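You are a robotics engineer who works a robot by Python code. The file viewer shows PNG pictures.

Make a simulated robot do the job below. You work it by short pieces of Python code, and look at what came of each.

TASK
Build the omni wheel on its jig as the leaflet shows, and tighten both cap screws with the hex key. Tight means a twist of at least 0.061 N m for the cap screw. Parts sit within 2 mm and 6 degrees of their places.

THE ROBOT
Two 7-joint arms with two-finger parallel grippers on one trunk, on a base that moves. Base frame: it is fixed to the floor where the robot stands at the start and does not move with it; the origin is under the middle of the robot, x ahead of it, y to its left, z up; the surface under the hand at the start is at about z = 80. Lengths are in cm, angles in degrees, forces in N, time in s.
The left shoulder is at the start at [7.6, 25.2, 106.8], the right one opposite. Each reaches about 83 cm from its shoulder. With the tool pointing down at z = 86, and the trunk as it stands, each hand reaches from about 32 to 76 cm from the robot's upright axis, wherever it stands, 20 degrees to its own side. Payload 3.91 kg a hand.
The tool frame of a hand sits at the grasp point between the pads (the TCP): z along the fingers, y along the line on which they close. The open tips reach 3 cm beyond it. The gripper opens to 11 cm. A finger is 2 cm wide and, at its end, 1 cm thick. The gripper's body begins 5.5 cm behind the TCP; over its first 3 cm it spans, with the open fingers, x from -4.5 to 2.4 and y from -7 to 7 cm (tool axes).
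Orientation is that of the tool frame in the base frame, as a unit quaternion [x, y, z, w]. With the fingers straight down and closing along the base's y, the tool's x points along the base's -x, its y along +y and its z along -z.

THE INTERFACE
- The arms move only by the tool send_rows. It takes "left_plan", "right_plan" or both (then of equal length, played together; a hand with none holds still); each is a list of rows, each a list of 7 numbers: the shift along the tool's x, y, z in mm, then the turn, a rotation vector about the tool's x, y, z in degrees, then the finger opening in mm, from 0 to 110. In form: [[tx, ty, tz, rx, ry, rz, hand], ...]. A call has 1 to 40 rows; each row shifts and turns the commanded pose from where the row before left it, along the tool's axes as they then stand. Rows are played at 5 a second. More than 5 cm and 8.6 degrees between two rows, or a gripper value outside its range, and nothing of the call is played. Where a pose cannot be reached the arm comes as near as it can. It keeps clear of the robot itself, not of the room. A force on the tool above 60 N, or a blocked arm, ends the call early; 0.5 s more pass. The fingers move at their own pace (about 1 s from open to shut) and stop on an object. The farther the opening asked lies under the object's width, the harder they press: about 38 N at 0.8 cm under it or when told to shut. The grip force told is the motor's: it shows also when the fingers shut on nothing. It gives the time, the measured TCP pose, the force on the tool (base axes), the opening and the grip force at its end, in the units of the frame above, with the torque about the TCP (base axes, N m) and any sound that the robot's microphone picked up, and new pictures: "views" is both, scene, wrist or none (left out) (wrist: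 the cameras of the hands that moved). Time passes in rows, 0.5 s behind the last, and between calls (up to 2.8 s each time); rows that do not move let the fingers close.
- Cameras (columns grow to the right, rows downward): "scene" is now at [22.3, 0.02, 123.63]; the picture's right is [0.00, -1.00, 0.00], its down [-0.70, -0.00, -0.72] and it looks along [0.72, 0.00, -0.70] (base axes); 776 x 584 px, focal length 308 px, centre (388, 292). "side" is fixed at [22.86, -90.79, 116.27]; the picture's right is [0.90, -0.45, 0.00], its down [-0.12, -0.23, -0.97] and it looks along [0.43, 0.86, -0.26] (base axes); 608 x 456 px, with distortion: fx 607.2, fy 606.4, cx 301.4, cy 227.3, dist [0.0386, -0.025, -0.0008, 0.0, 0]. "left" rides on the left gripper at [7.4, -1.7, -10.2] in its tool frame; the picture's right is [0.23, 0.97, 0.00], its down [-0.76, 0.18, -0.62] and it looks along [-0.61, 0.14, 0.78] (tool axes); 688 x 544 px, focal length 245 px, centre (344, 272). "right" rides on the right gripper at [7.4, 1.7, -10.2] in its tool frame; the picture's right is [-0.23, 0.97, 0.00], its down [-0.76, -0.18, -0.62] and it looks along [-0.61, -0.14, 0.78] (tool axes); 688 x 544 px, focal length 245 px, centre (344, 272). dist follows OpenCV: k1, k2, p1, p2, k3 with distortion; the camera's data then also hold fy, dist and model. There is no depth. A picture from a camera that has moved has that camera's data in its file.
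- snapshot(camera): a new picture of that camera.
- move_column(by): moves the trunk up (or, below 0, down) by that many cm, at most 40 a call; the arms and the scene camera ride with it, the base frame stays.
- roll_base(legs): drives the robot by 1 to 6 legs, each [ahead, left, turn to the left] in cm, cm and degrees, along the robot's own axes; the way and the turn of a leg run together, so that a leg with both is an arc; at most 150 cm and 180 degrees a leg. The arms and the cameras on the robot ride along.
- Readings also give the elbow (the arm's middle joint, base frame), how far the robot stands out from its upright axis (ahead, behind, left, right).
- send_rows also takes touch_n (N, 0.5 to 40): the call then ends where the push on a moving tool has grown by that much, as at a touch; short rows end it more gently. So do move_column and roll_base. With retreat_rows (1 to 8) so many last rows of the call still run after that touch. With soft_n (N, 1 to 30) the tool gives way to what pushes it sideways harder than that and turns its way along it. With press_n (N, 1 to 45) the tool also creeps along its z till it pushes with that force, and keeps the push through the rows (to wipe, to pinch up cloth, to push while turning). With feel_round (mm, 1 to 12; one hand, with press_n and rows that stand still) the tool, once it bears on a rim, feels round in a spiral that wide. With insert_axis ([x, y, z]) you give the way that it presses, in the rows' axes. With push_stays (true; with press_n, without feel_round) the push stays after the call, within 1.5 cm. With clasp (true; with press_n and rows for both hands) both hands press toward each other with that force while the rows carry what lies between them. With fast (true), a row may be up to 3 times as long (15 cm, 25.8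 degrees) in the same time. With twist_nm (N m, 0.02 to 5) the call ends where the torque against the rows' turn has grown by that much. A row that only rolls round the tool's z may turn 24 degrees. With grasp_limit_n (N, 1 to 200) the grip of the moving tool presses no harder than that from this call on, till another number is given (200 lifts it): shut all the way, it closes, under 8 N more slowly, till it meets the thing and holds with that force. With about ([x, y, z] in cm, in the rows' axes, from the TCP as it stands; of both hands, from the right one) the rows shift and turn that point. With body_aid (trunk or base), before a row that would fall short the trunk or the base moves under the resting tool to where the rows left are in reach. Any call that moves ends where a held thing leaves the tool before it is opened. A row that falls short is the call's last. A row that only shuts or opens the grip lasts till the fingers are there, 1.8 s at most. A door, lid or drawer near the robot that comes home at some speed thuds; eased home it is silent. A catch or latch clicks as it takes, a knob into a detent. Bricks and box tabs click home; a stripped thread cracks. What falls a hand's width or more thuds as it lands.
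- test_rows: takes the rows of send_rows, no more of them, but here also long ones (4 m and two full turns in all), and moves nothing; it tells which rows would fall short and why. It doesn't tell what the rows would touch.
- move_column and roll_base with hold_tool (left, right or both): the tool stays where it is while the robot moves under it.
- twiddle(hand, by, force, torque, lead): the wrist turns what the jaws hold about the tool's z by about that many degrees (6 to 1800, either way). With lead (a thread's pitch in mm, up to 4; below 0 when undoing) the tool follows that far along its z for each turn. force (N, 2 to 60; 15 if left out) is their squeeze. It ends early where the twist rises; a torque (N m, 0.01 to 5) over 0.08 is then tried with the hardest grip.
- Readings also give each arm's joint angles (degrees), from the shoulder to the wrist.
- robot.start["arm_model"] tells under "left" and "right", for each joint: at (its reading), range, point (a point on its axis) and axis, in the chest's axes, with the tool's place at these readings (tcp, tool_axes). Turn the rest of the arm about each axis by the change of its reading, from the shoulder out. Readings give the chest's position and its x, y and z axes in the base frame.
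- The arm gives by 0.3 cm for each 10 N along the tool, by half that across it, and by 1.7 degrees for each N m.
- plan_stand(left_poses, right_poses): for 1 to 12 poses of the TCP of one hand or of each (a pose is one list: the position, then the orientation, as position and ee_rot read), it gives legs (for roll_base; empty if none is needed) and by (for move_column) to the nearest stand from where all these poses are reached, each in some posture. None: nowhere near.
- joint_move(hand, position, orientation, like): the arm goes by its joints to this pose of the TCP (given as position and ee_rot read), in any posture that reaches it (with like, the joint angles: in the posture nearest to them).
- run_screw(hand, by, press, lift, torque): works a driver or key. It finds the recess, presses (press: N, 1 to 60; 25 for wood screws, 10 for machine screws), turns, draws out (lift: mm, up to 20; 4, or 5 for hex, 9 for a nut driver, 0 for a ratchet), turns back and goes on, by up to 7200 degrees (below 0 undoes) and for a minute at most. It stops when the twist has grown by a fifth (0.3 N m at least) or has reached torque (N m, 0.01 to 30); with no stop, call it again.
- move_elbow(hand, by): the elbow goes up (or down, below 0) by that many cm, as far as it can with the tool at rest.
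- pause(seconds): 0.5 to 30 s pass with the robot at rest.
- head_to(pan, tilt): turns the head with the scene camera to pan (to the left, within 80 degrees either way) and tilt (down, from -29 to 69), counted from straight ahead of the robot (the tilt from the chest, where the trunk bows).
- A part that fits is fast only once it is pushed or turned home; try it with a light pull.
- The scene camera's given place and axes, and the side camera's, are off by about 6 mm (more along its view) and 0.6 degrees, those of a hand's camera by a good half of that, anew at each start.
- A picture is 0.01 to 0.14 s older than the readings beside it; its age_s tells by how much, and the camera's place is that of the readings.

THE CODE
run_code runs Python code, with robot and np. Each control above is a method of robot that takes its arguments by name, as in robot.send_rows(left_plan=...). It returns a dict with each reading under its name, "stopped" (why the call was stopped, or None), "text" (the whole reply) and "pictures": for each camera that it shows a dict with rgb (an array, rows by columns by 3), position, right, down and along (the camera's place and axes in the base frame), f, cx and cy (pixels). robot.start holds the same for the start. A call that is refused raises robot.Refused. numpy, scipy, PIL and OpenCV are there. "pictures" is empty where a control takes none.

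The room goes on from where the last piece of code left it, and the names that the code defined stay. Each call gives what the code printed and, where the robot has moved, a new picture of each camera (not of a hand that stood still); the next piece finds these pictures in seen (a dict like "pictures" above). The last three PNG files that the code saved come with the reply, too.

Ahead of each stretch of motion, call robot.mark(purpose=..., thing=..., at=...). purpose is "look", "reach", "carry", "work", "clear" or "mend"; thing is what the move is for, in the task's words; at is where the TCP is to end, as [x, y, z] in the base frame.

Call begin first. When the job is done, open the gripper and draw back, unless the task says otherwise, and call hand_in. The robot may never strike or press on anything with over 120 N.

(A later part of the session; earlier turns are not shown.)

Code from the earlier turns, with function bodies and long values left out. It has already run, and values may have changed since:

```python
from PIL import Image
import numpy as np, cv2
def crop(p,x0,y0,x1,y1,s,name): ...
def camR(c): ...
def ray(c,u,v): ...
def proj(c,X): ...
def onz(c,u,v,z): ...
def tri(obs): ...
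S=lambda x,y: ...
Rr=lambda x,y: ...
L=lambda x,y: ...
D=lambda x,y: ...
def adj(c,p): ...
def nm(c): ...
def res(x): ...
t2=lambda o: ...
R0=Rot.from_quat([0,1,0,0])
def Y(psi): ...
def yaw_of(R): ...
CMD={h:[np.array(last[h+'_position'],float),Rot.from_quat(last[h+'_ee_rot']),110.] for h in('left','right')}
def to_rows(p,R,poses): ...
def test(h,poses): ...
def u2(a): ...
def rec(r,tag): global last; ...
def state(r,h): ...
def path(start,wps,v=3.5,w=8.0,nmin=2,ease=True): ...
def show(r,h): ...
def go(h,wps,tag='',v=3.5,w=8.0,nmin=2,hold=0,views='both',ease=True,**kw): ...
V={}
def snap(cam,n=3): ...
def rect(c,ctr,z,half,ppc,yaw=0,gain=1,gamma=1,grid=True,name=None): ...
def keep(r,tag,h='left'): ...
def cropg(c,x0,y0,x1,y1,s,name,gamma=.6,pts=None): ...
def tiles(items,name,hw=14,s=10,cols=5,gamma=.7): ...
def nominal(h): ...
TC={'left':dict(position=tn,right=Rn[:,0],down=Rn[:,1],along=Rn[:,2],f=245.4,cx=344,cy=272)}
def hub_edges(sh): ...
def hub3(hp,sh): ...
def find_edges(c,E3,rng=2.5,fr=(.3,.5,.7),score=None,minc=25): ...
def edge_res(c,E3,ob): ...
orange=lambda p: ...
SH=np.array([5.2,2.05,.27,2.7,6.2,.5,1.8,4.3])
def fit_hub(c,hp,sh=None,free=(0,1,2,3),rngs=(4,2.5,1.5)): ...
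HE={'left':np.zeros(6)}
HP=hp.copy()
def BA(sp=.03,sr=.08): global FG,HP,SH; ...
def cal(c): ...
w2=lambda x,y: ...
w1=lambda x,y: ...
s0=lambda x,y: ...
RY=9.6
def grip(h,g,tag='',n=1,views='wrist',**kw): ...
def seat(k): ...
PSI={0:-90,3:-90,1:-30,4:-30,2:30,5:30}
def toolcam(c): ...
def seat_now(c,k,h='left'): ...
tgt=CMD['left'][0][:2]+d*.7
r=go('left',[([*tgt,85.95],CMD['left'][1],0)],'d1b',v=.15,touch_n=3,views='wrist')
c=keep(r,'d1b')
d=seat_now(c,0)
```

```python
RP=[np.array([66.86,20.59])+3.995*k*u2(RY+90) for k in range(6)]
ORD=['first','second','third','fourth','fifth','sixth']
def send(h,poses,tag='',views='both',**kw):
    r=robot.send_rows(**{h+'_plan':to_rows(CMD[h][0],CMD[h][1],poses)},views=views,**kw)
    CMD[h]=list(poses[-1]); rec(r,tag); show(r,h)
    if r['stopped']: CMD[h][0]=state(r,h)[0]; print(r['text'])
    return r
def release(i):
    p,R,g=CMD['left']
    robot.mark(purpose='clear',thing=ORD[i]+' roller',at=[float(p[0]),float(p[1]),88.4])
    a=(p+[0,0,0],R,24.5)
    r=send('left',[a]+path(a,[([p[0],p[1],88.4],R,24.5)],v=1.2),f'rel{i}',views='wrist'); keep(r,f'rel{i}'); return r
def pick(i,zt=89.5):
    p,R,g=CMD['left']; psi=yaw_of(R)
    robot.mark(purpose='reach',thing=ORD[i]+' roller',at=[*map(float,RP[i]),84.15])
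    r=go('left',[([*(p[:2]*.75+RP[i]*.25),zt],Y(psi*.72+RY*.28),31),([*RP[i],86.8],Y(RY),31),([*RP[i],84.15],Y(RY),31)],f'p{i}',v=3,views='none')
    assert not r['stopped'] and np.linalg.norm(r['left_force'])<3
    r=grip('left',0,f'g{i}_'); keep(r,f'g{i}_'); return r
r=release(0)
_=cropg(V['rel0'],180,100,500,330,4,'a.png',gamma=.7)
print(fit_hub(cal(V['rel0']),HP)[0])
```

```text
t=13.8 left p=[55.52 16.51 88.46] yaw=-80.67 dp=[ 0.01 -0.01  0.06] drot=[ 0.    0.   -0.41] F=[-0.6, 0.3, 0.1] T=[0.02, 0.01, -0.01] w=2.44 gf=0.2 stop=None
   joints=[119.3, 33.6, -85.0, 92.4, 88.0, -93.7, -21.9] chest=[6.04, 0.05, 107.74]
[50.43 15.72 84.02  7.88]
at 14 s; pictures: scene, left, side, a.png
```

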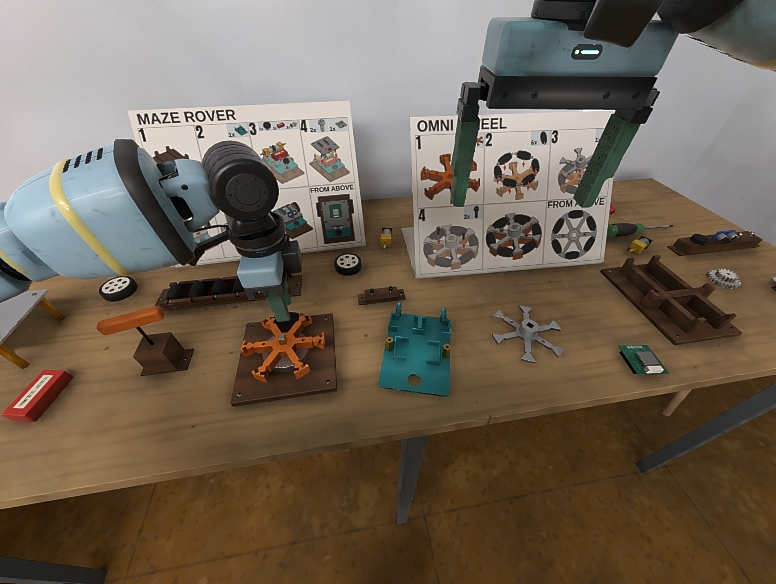

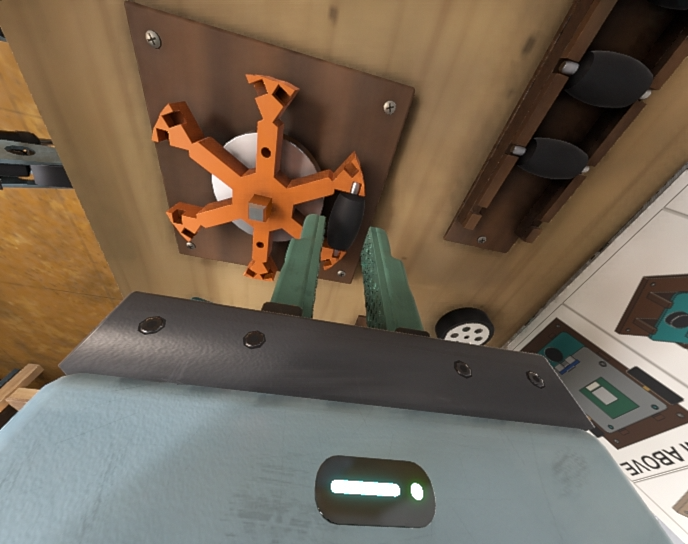

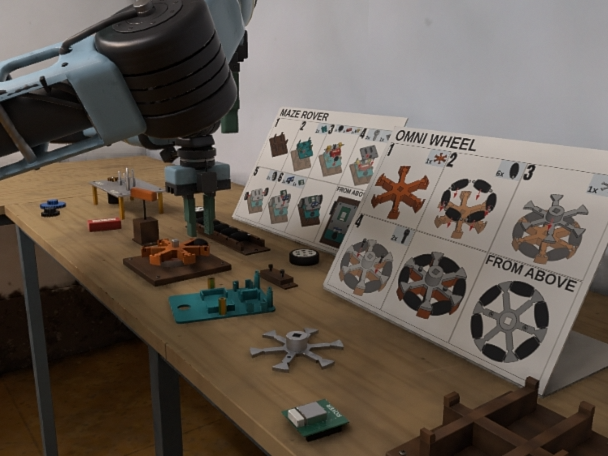

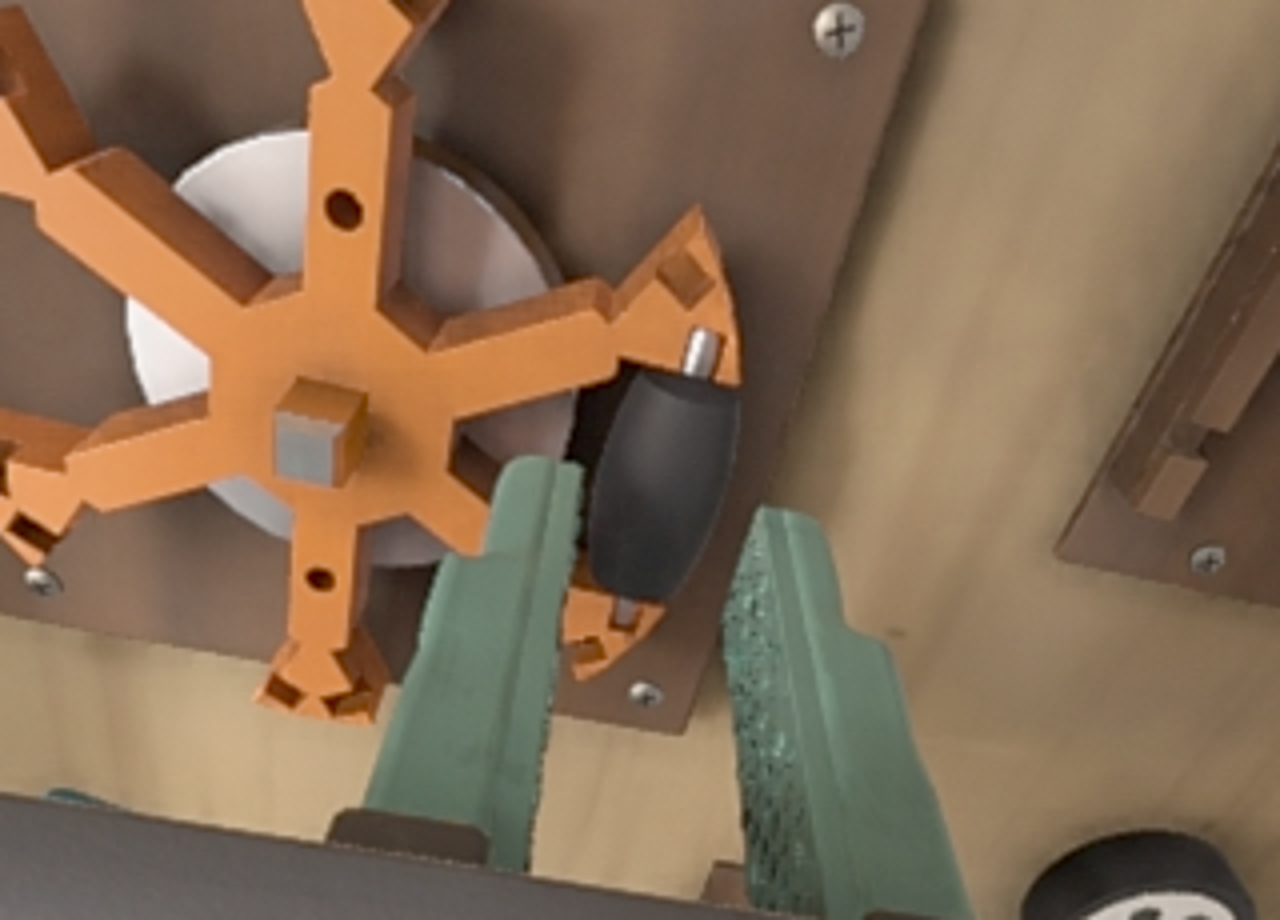

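```python
def track(c,upd=True):
    best=None
    for dy in(-3,-2,-1,0,1,2,3):
        try: hp,ob,e=fit_hub(cal(c),HP+[0,0,0,dy],rngs=(2.5,1.5))
        except Exception as ex: continue
        sc=(np.abs(edge_res(cal(c),hub3(hp,SH),ob))<.5).sum()
        if best is None or sc>best[0]: best=(sc,hp)
    print('track',best)
    if upd: HP[3]=best[1][3]
    return best[1]
track(V['d1b'],False); track(V['rel0'])
_=rect(cal(V['rel0']),HP[:2],83.95,7,70,HP[3],name='b.png')
def carry(i,k,zt=89.2,zin=88.5):
    s_=seat(k); psi=HP[3]+PSI[k]
    robot.mark(purpose='carry',thing=ORD[i]+' roller',at=[*map(float,s_),86.1])
    r=go('left',[([*RP[i],86.6],Y(RY),0),([*(RP[i]*.6+s_*.4),zt],Y(RY*.6+psi*.4),0),([*s_,zin],Y(psi),0),([*s_,87.55],Y(psi),0)],f'h{i}_',v=3,views='wrist')
    c=keep(r,f'h{i}_'); track(c); d=seat_now(c,k)
    Image.fromarray(np.hstack([rect(toolcam(V[t]),[0,0],-2.62,(3.5,1.5),110,0,gamma=.6) for t in('h1',f'g{i}_',f'h{i}_')])).save('a.png')
    return d
pick(1)
d=carry(1,1)
```

```text
track (np.int64(204), array([50.47, 15.52, 84.01,  9.32]))
track (np.int64(232), array([50.43, 15.72, 84.02,  7.88]))
t=17.0 left p=[66.32 24.51 84.21] yaw=9.40 dp=[ 0.13 -0.02  0.06] drot=[-0.14  0.33 -0.2 ] F=[0.8, -0.3, -0.1] T=[0.03, 0.0, 0.01] w=3.12 gf=0.0 stop=None
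   joints=[116.1, 27.2, -85.0, 58.3, 84.6, -89.4, 40.3] chest=[6.05, 0.06, 107.77]
t=18.1 left p=[66.32 24.52 84.21] yaw=9.40 dp=[ 0.13 -0.01  0.06] drot=[-0.13  0.22 -0.2 ] F=[-0.1, -0.2, 0.5] T=[0.01, -0.03, 0.01] w=1.95 gf=17.9 stop=None
   joints=[116.1, 27.2, -85.0, 58.3, 84.6, -89.4, 40.4] chest=[6.04, 0.05, 107.77]
t=20.2 left p=[52.3  20.5  87.55] yaw=-22.48 dp=[-0.07 -0.04  0.  ] drot=[ 0.16  0.2  -0.37] F=[0.7, 0.6, -1.1] T=[0.0, -0.01, 0.01] w=1.95 gf=18.3 stop=None
   joints=[117.4, 42.3, -84.6, 101.9, 87.4, -93.2, 37.1] chest=[5.92, -0.08, 107.9]
track (np.int64(215), array([50.44, 15.57, 83.88,  7.93]))
hub [50.44 15.57 83.88  7.93] [50.44 15.57 83.89  7.93] 223 0.11 seat-tcp [ 0.1  -0.11] [ 0.1  -0.11] [0.07 0.04]
at 20 s; pictures: scene, left, side, b.png, a.png
```

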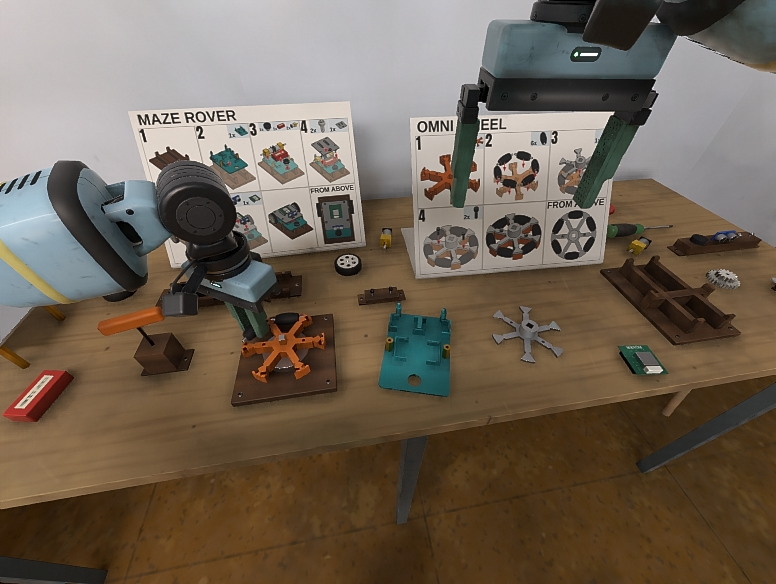

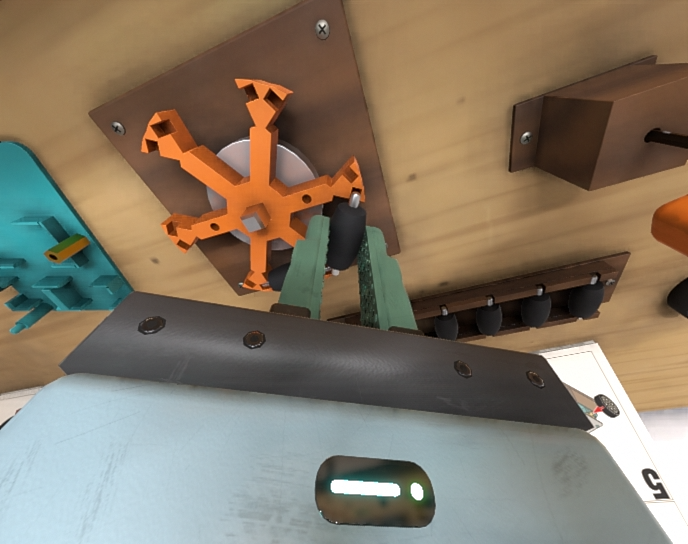

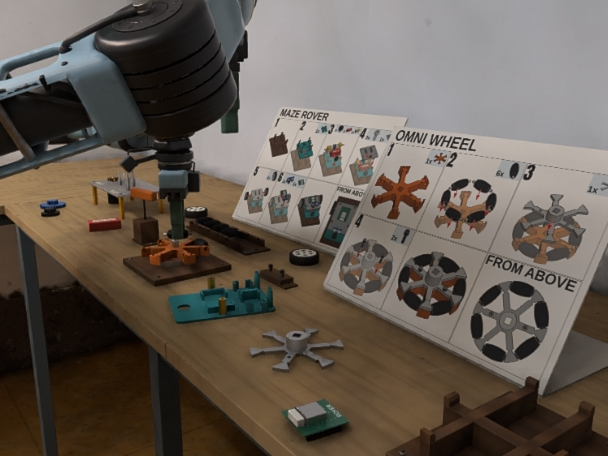

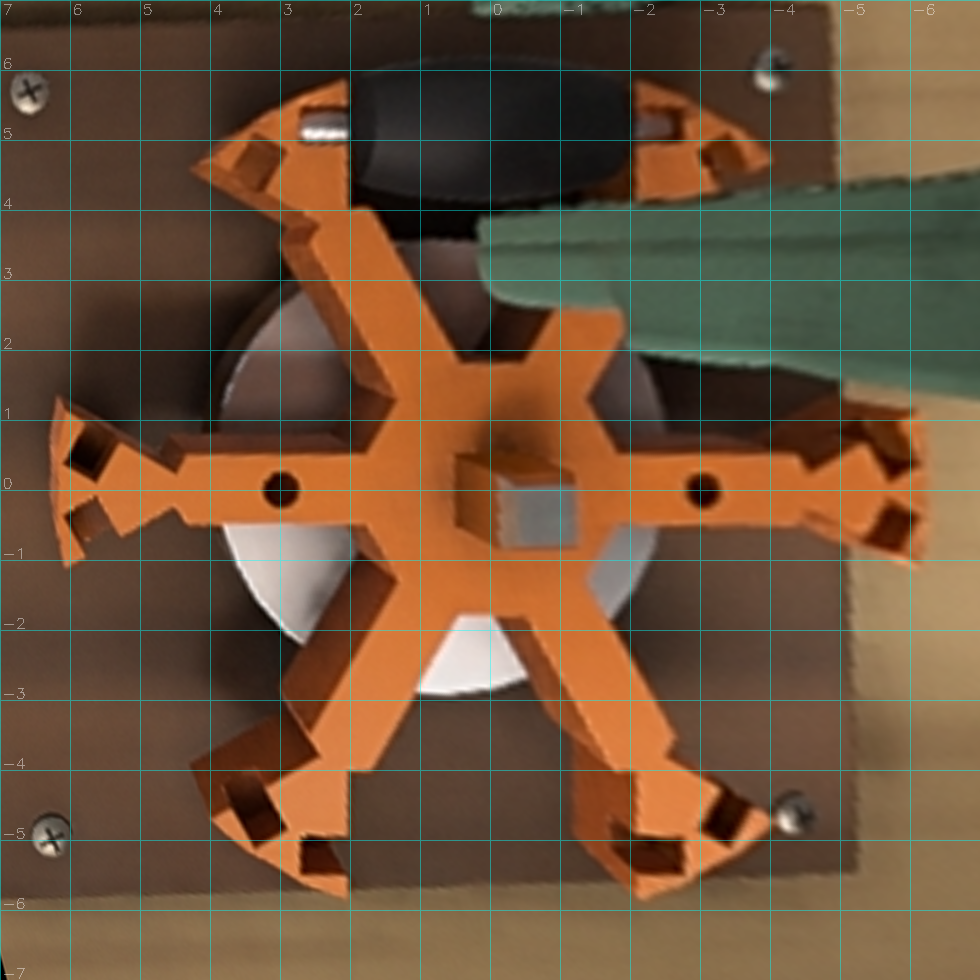

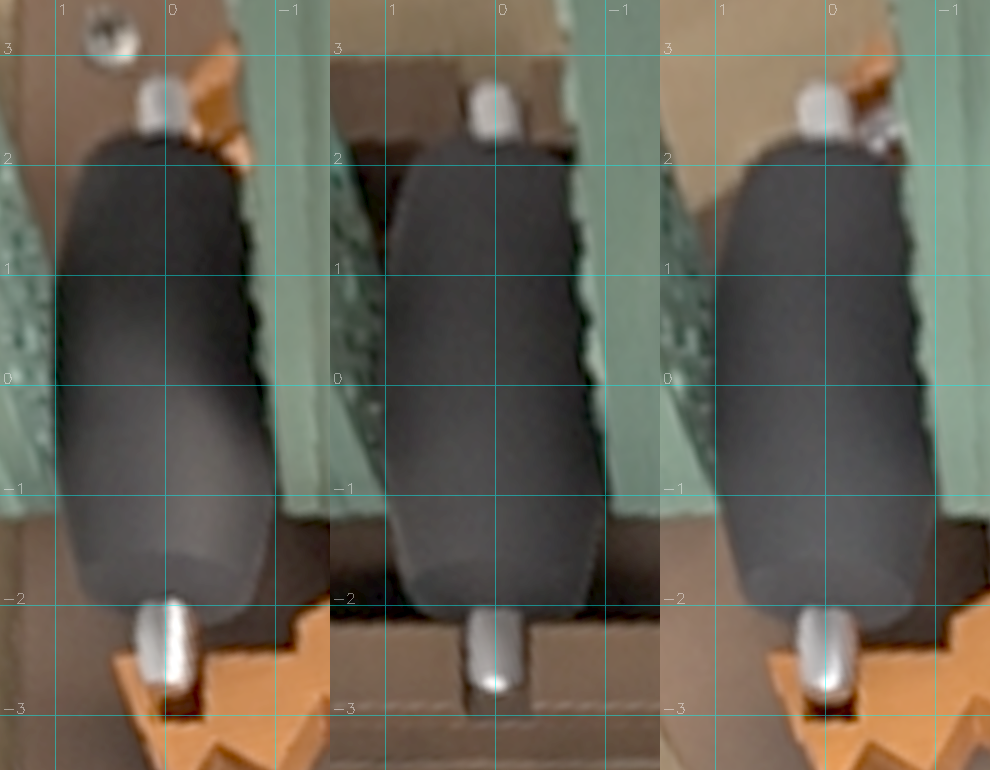

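```python
def lower(i,k,off=0.,offy=0.):
    c=V[f'h{i}_']; hp=track(c); p,R=state(c['r'],'left'); psi=hp[3]+PSI[k]
    d=hp[:2]+SH[0]*u2(hp[3]+60*k)-p[:2]-off*u2(psi)-offy*u2(psi+90)
    dz=(hp[2]+2.62-.42)-p[2]
    tgt=CMD['left'][0]+[*d,dz]; Rt=Y(yaw_of(CMD['left'][1])+.6*(psi-yaw_of(R))); print('corr',d,dz)
    r=go('left',[(tgt+[0,0,-dz*.7],Rt,0),(tgt,Rt,0)],f'd{i}_',v=.35,touch_n=4,views='wrist')
    c=keep(r,f'd{i}_'); hp=track(c); print('pin depth',hp[2]-(state(r,'left')[0][2]-2.62))
    Image.fromarray(np.hstack([rect(toolcam(V[t]),[0,0],-2.62,(3.5,1.5),110,0,gamma=.6) for t in('d1b',f'h{i}_',f'd{i}_')])).save('a.png')
    return r
r=lower(1,1,-.06)
```

```text
track (np.int64(215), array([50.44, 15.57, 83.88,  7.93]))
corr [ 0.15 -0.14] -1.4684720959657938
t=21.9 left p=[52.53 20.39 86.39] yaw=-22.37 dp=[ 0.   -0.01  0.31] drot=[ 0.16  0.2  -0.5 ] F=[0.3, 0.7, -0.6] T=[-0.01, 0.02, 0.03] w=1.95 gf=17.3 stop=stopped in row 5 (left hand): the force on the tool changed by as much as was asked; the commanded pose now lies on the row's line, as far along as the tool got
   joints=[116.2, 42.0, -84.9, 101.3, 86.2, -92.2, 36.8] chest=[5.93, -0.09, 107.9]
t: 21.9
left_position: [52.53, 20.39, 86.39]
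left_ee_rot: [0.194, 0.981, 0.001, -0.002]
left_force: [0.3, 0.7, -0.6]
left_ft_torque: [-0.01, 0.02, 0.03]
left_grip_width: 1.95
left_gripper_force: 17.3
left_joint angles: [116.2, 42.0, -84.9, 101.3, 86.2, -92.2, 36.8]
left_elbow: [34.22, 45.48, 104.51]
right_position: [49.05, -12.96, 111.34]
right_ee_rot: [0.0, 1.0, 0.0, -0.001]
right_force: [0.1, -0.2, -0.7]
right_ft_torque: [-0.02, 0.03, 0.0]
right_grip_width: 11.02
right_gripper_force: 0.0
right_joint angles: [138.4, 27.1, -71.4, 90.9, -73.2, 115.1, -109.9]
right_elbow: [37.12, -37.94, 116.67]
left joints allow a turn about the tool's z of: [210.0, -130.0]
trunk travel left (down, up): [-33.2, 18.3]
robot x, y, heading: [-0.32, -0.11, 0.2]
stands out: [57.7, 31.0, 52.1, 45.3]
chest position: [5.93, -0.09, 107.9]
chest axes: [[0.8493, 0.0, -0.5279], [0.0, 1.0, -0.0001], [0.5279, 0.0, 0.8493]]
head pan, tilt: [0.1, 44.3]
stopped in row 5 (left hand): the force on the tool changed by as much as was asked; the commanded pose now lies on the row's line, as far along as the tool got
track (np.int64(215), array([50.4 , 15.61, 83.79,  7.31]))
pin depth 0.02242002601443005
at 22 s; pictures: scene, left, side, a.png
```

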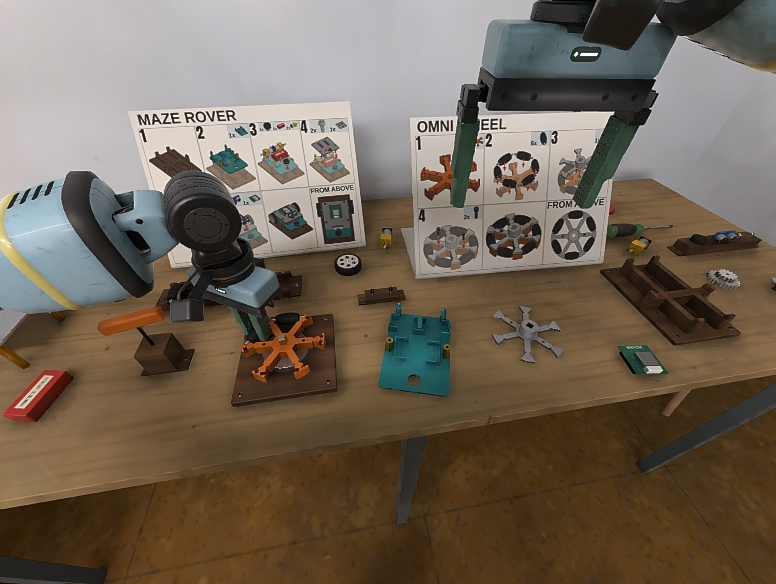

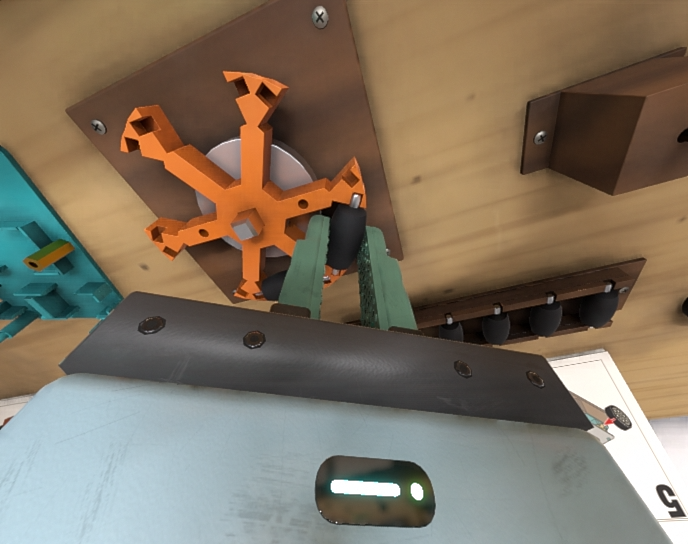

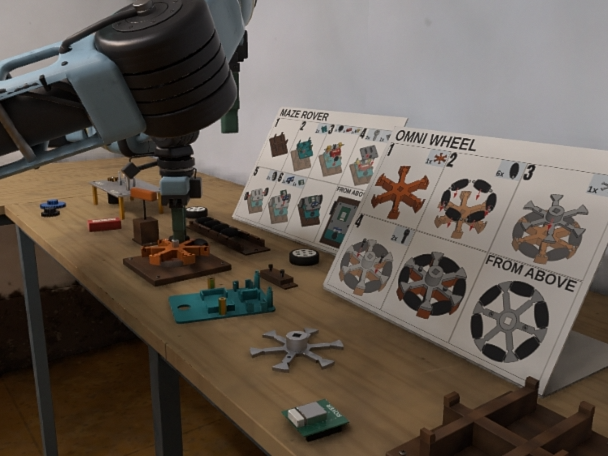

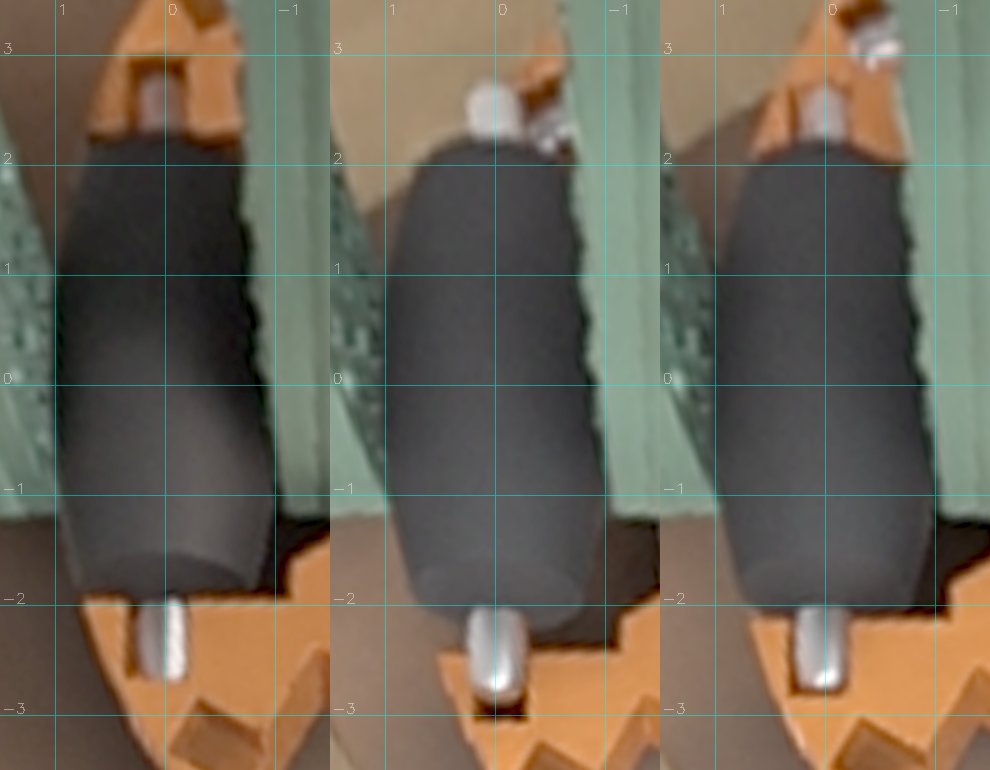

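```python
def more(i,dz,dxy=(0,0),tn=6):
    r=go('left',[(CMD['left'][0]+[*dxy,-dz],CMD['left'][1],0)],f'e{i}_',v=.2,touch_n=tn,views='wrist')
    c=keep(r,f'e{i}_'); hp=track(c); dep=hp[2]-(state(r,'left')[0][2]-2.62); print('pin depth',dep)
    Image.fromarray(np.hstack([rect(toolcam(V[t]),[0,0],-2.62,(3.5,1.5),110,0,gamma=.6) for t in('d1b',f'd{i}_',f'e{i}_')])).save('a.png')
    return dep
def go(h,wps,tag='',v=3.5,w=8.0,nmin=2,hold=0,views='both',ease=True,**kw):
    poses=path(tuple(CMD[h]),wps,v,w,nmin,ease); poses+= [poses[-1]]*hold
    return send(h,poses,tag,views,**kw)
def send(h,poses,tag='',views='both',**kw):
    r=robot.send_rows(**{h+'_plan':to_rows(CMD[h][0],CMD[h][1],poses)},views=views,**kw)
    CMD[h]=list(poses[-1]); rec(r,tag); show(r,h)
    if r['stopped']: CMD[h][0]=state(r,h)[0]
    return r
dep=more(1,.38)
```

```text
t=23.1 left p=[52.54 20.4  86.34] yaw=-21.90 dp=[0.01 0.01 0.33] drot=[ 0.04  0.22 -0.03] F=[-0.7, 1.1, -1.0] T=[0.03, -0.01, -0.03] w=1.95 gf=18.4 stop=stopped in row 2 (left hand): the force on the tool changed by as much as was asked; the commanded pose now lies on the row's line, as far along as the tool got
   joints=[116.1, 41.9, -84.9, 101.3, 86.1, -92.2, 37.2] chest=[5.92, -0.08, 107.9]
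track (np.int64(210), array([50.42, 15.81, 83.89,  7.35]))
pin depth 0.1704400122206664
at 23 s; pictures: scene, side, a.png
```

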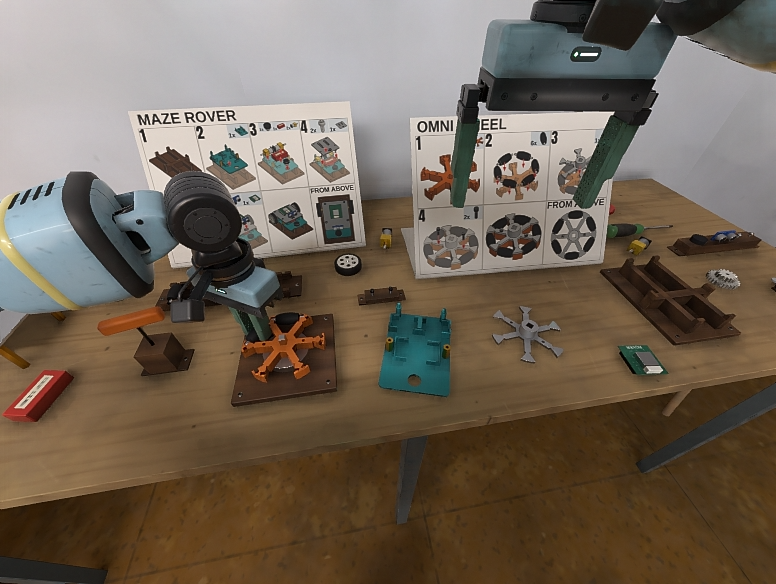

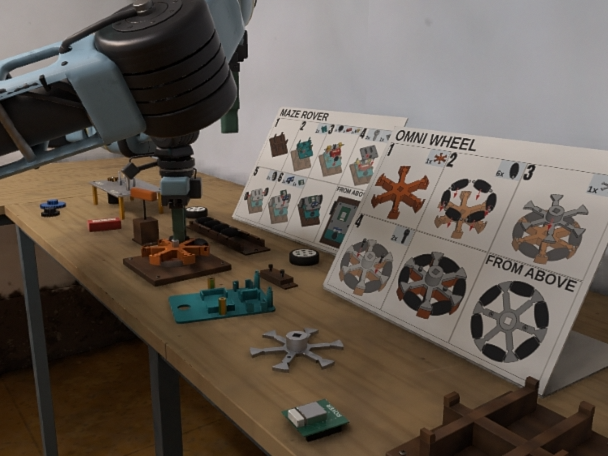

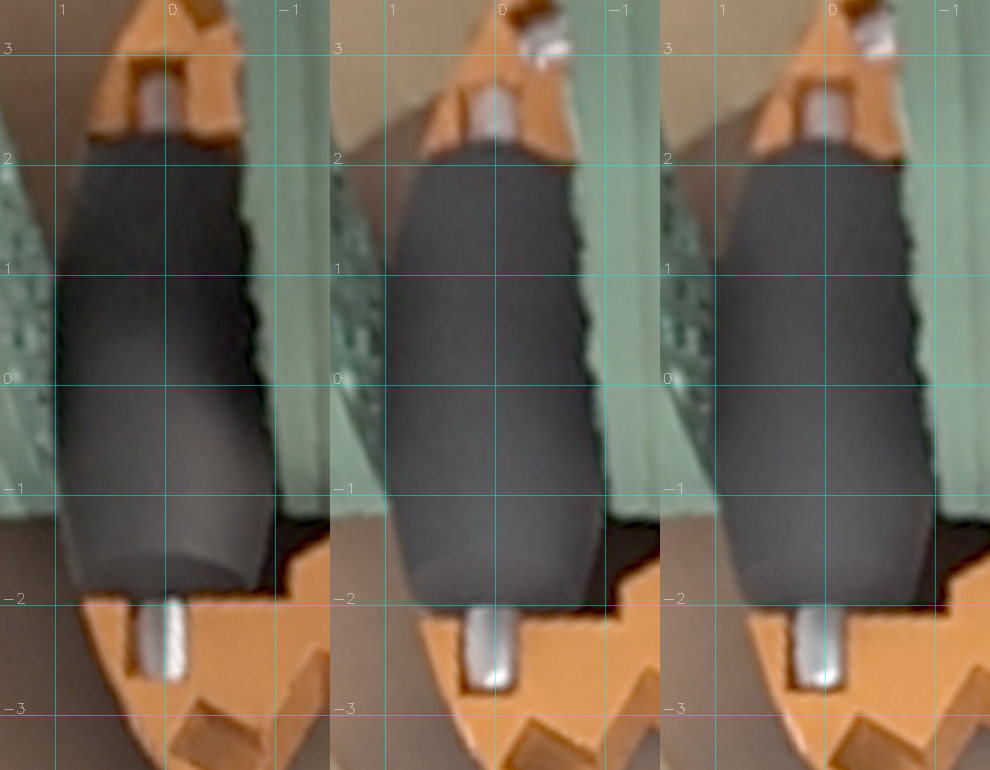

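```python
def check(tag,k):
    hp=track(V[tag]); s_=hp[:2]+SH[0]*u2(hp[3]+60*k)
    return rect(cal(V[tag]),s_,hp[2]-.3,(3.5,1.5),110,hp[3]+PSI[k],gamma=.6)
r=release(1)
CH=[check('rel0',0),check('rel1',1)]
Image.fromarray(np.hstack(CH)).save('a.png')
```

```text
t=24.1 left p=[52.52 20.34 88.41] yaw=-21.90 dp=[-0.02 -0.06  0.01] drot=[ 0.04  0.22 -0.03] F=[0.3, -1.0, -0.5] T=[0.03, -0.02, 0.02] w=2.41 gf=0.0 stop=None
   joints=[117.6, 41.8, -83.6, 101.4, 87.7, -94.3, 37.4] chest=[5.93, -0.1, 107.9]
track (np.int64(232), array([50.43, 15.72, 84.02,  7.88]))
track (np.int64(239), array([50.49, 15.63, 84.05,  5.99]))
at 24 s; pictures: scene, left, side, a.png
```

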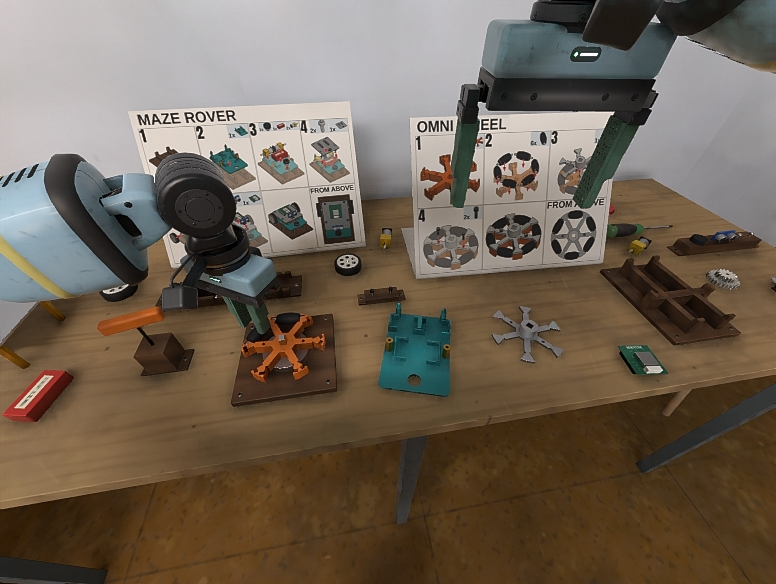

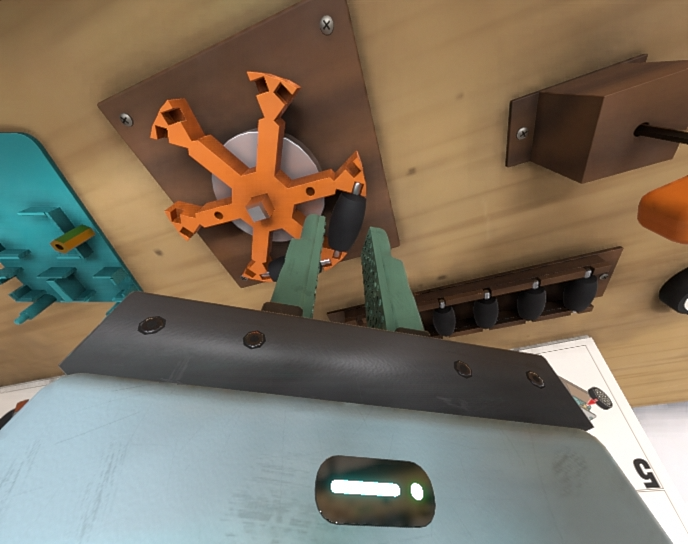

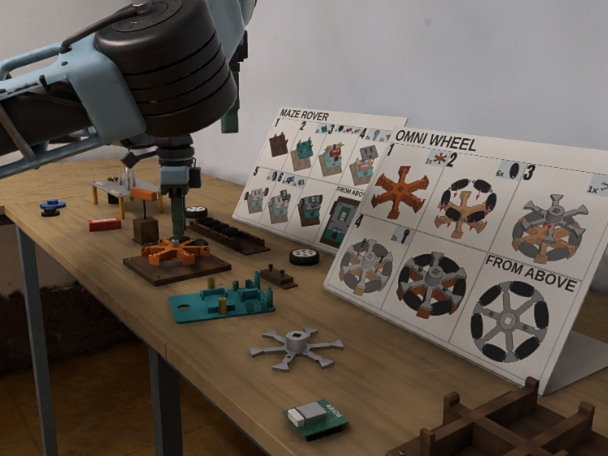

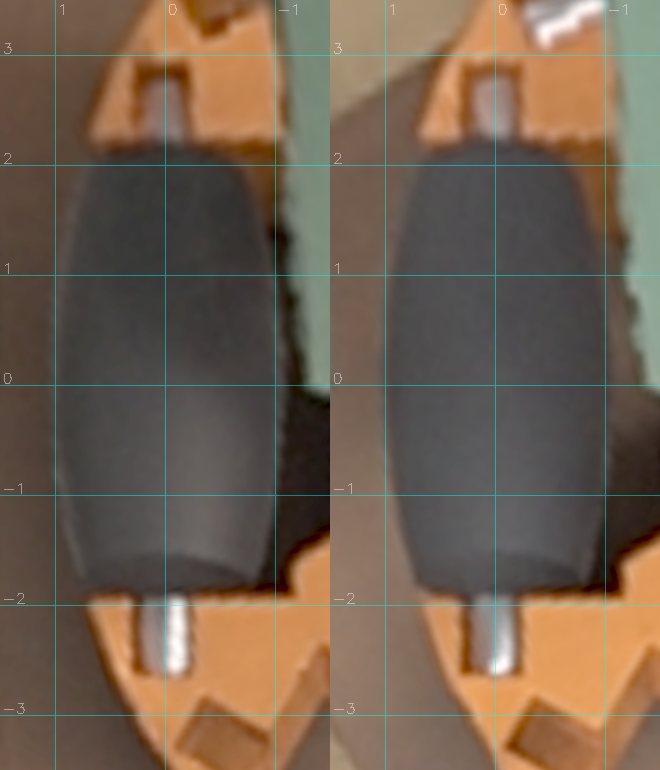

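```python
ims=[rect(cal(V[t]),HP[:2],85.2,1.5,110,9.6,gamma=.8) for t in('w1','h1','rel0','rel1')]
ims2=[rect(cal(V[t]),HP[:2],83.9,1.5,110,9.6,gamma=.8) for t in('w1','h1','rel0','rel1')]
Image.fromarray(np.vstack([np.hstack(ims),np.hstack(ims2)])).save('a.png')
_=cropg(V['e1_'],220,150,420,310,6,'b.png',gamma=.7)
```

```text
at 24 s; pictures: a.png, b.png
```

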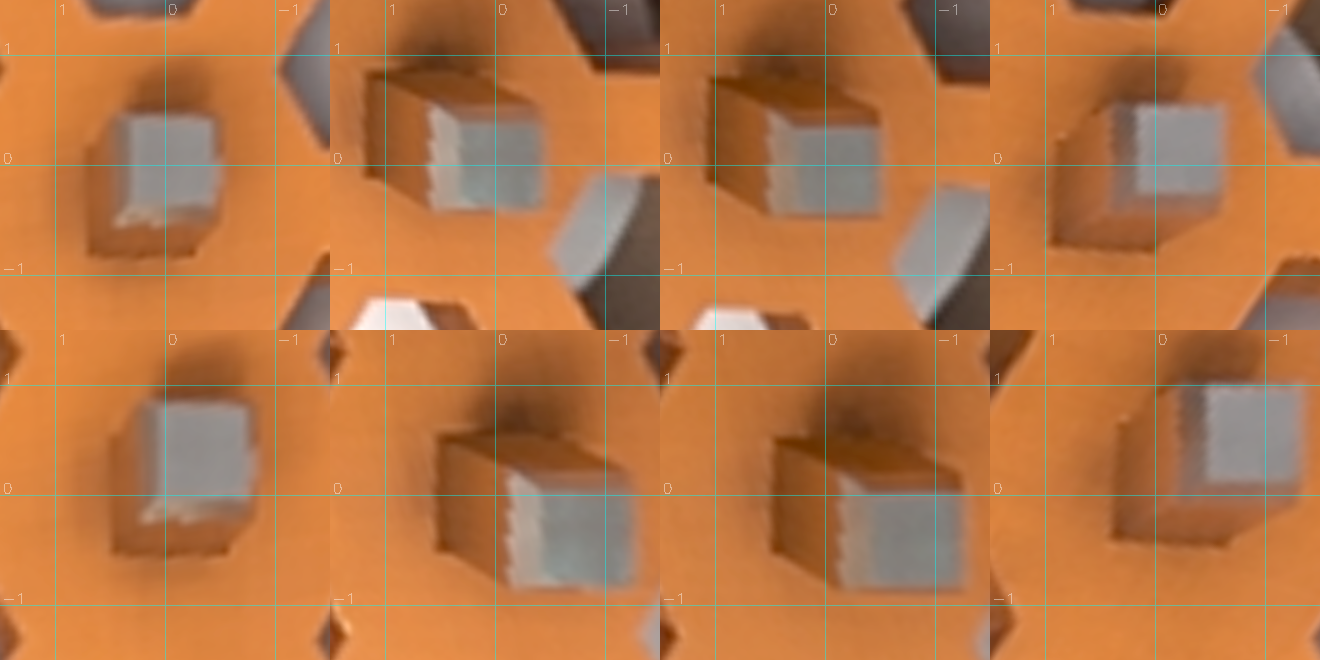

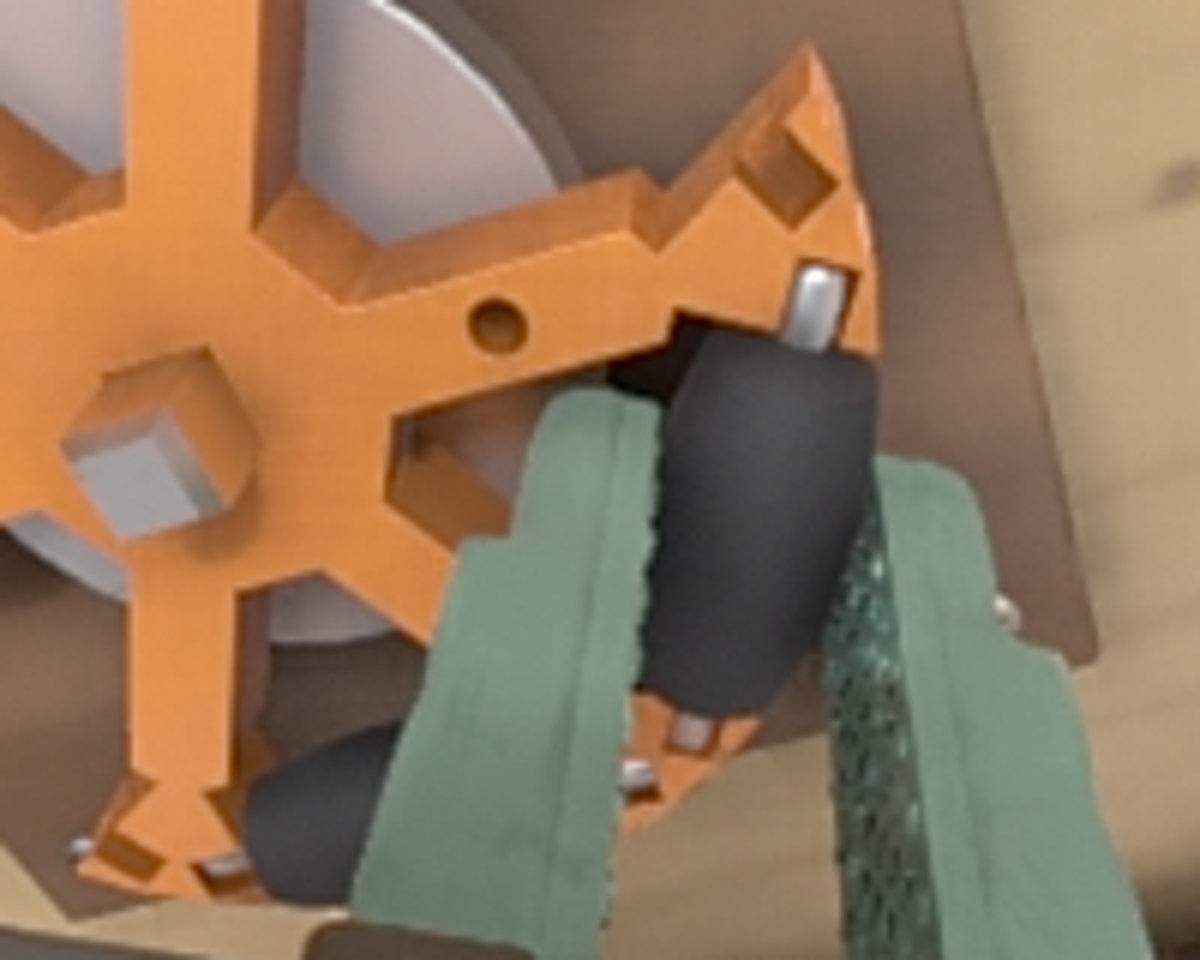

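```python
def release(i,g=22.8,z=88.6):
    p,R,_=CMD['left']
    robot.mark(purpose='clear',thing=ORD[i]+' roller',at=[float(p[0]),float(p[1]),z])
    a=(p+[0,0,0],R,g)
    r=send('left',[a]+path(a,[([p[0],p[1],z],R,g)],v=1.2),f'rel{i}',views='wrist'); keep(r,f'rel{i}'); return r
pick(2)
d=carry(2,2,90,89.2)
```

```text
t=26.2 left p=[65.57 28.47 84.05] yaw=9.52 dp=[ 0.04  0.   -0.1 ] drot=[-0.02  0.23 -0.08] F=[-0.2, 0.4, 0.1] T=[-0.02, -0.01, 0.0] w=3.06 gf=0.1 stop=None
   joints=[115.1, 32.2, -83.7, 60.6, 83.9, -89.7, 37.7] chest=[5.92, -0.08, 107.91]
t=27.5 left p=[65.57 28.45 84.01] yaw=9.52 dp=[ 0.04 -0.02 -0.14] drot=[-0.02  0.23 -0.08] F=[-0.3, 0.6, 0.7] T=[0.01, -0.03, 0.02] w=1.95 gf=18.6 stop=None
   joints=[115.0, 32.2, -83.7, 60.7, 83.9, -89.6, 37.7] chest=[5.92, -0.09, 107.91]
t=30.2 left p=[47.33 19.87 87.47] yaw=35.75 dp=[-0.03 -0.06 -0.08] drot=[ 0.14 -0.07 -0.24] F=[0.0, -0.7, 0.0] T=[0.03, 0.0, 0.0] w=1.95 gf=18.4 stop=None
   joints=[115.1, 45.9, -82.4, 113.7, 86.7, -94.5, 103.1] chest=[5.9, 0.02, 108.02]
track (np.int64(163), array([50.42, 15.79, 83.98,  5.92]))
hub [50.42 15.79 83.99  5.92] [50.46 15.78 83.89  5.95] 167 0.11 seat-tcp [0.04 0.13] [0.08 0.12] [0.04 0.06]
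at 30 s; pictures: scene, left, side, a.png
```

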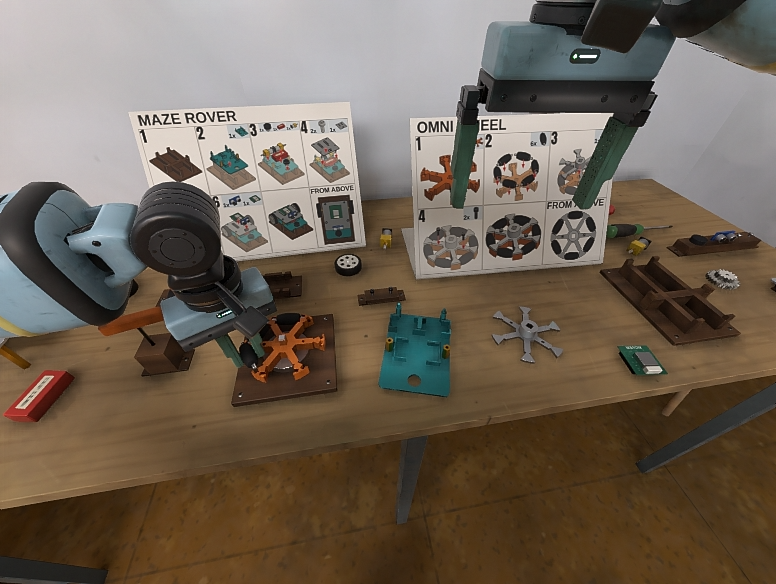

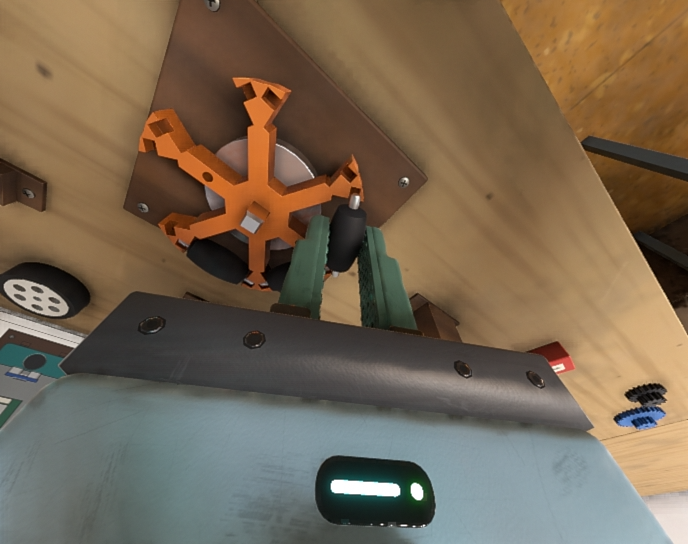

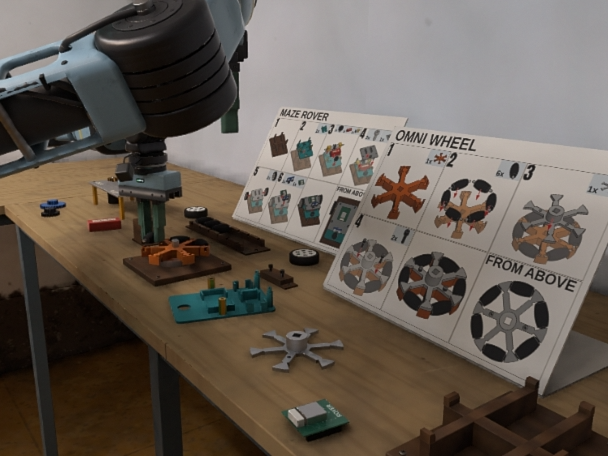

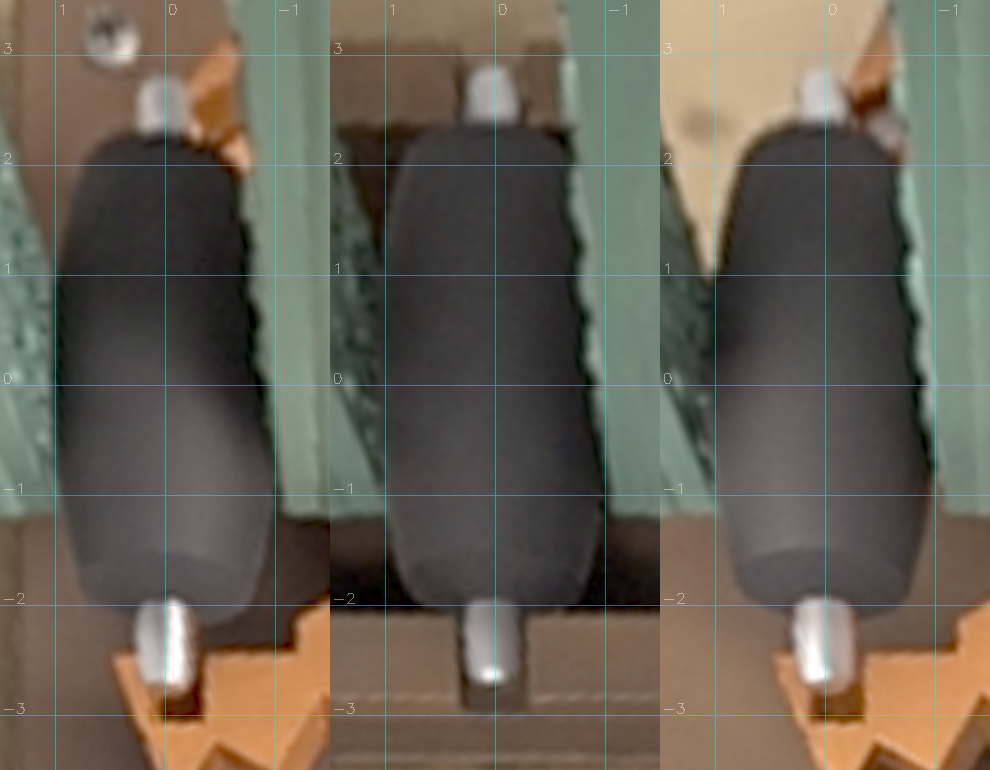

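```python
def lower(i,k,off=0.,zt=2.62,depth=.3):
    c=V[f'h{i}_']; hp=track(c); p,R=state(c['r'],'left'); psi=hp[3]+PSI[k]
    d=hp[:2]+SH[0]*u2(hp[3]+60*k)-p[:2]-off*u2(psi)
    dz=(hp[2]+zt-depth)-p[2]
    tgt=CMD['left'][0]+[*d,dz]; Rt=Y(yaw_of(CMD['left'][1])+.6*(psi-yaw_of(R))); print('corr',d,dz)
    r=go('left',[(tgt+[0,0,-dz*.7],Rt,0),(tgt,Rt,0)],f'd{i}_',v=.35,touch_n=7,views='wrist')
    c=keep(r,f'd{i}_'); hp=track(c); p=state(r,'left')[0]; dep=hp[2]-(p[2]-zt); e=hp[:2]+SH[0]*u2(hp[3]+60*k)-p[:2]
    print('pin depth',dep,'seat-tcp along, across',e@u2(psi),e@u2(psi+90))
    Image.fromarray(np.hstack([rect(toolcam(V[t]),[0,0],-z,(3.5,1.5),110,0,gamma=.6) for t,z in(('d1b',2.62),(f'h{i}_',zt),(f'd{i}_',zt))])).save('a.png')
    return dep
dep=lower(2,2,-.01,2.5)
if dep>.12:
    release(2); CH.append(check('rel2',2)); Image.fromarray(np.hstack(CH)).save('b.png')
```

```text
track (np.int64(162), array([50.42, 15.79, 83.99,  5.92]))
corr [0.05 0.13] -1.2840165579821985
t=31.6 left p=[47.4  20.11 86.18] yaw=35.75 dp=[-0.01  0.05 -0.09] drot=[ 0.14 -0.07 -0.34] F=[-0.2, 0.4, -0.9] T=[0.03, -0.05, -0.03] w=1.95 gf=18.3 stop=None
   joints=[113.7, 46.0, -83.0, 113.4, 85.1, -93.4, 102.7] chest=[5.9, 0.02, 108.02]
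track (np.int64(161), array([50.45, 15.87, 83.99,  5.89]))
pin depth 0.3104549444624638 seat-tcp along, across -0.011959330969058029 -0.027132534507501818
t=32.6 left p=[47.34 19.98 88.54] yaw=35.75 dp=[-0.07 -0.08 -0.06] drot=[ 0.18 -0.18 -0.34] F=[-0.2, 0.0, -0.4] T=[0.0, 0.03, 0.02] w=2.23 gf=0.1 stop=None
   joints=[117.0, 46.0, -82.6, 113.7, 88.3, -95.0, 103.2] chest=[5.89, -0.05, 108.0]
track (np.int64(192), array([50.33, 15.75, 83.94,  6.05]))
at 33 s; pictures: scene, left, side, a.png, b.png
```

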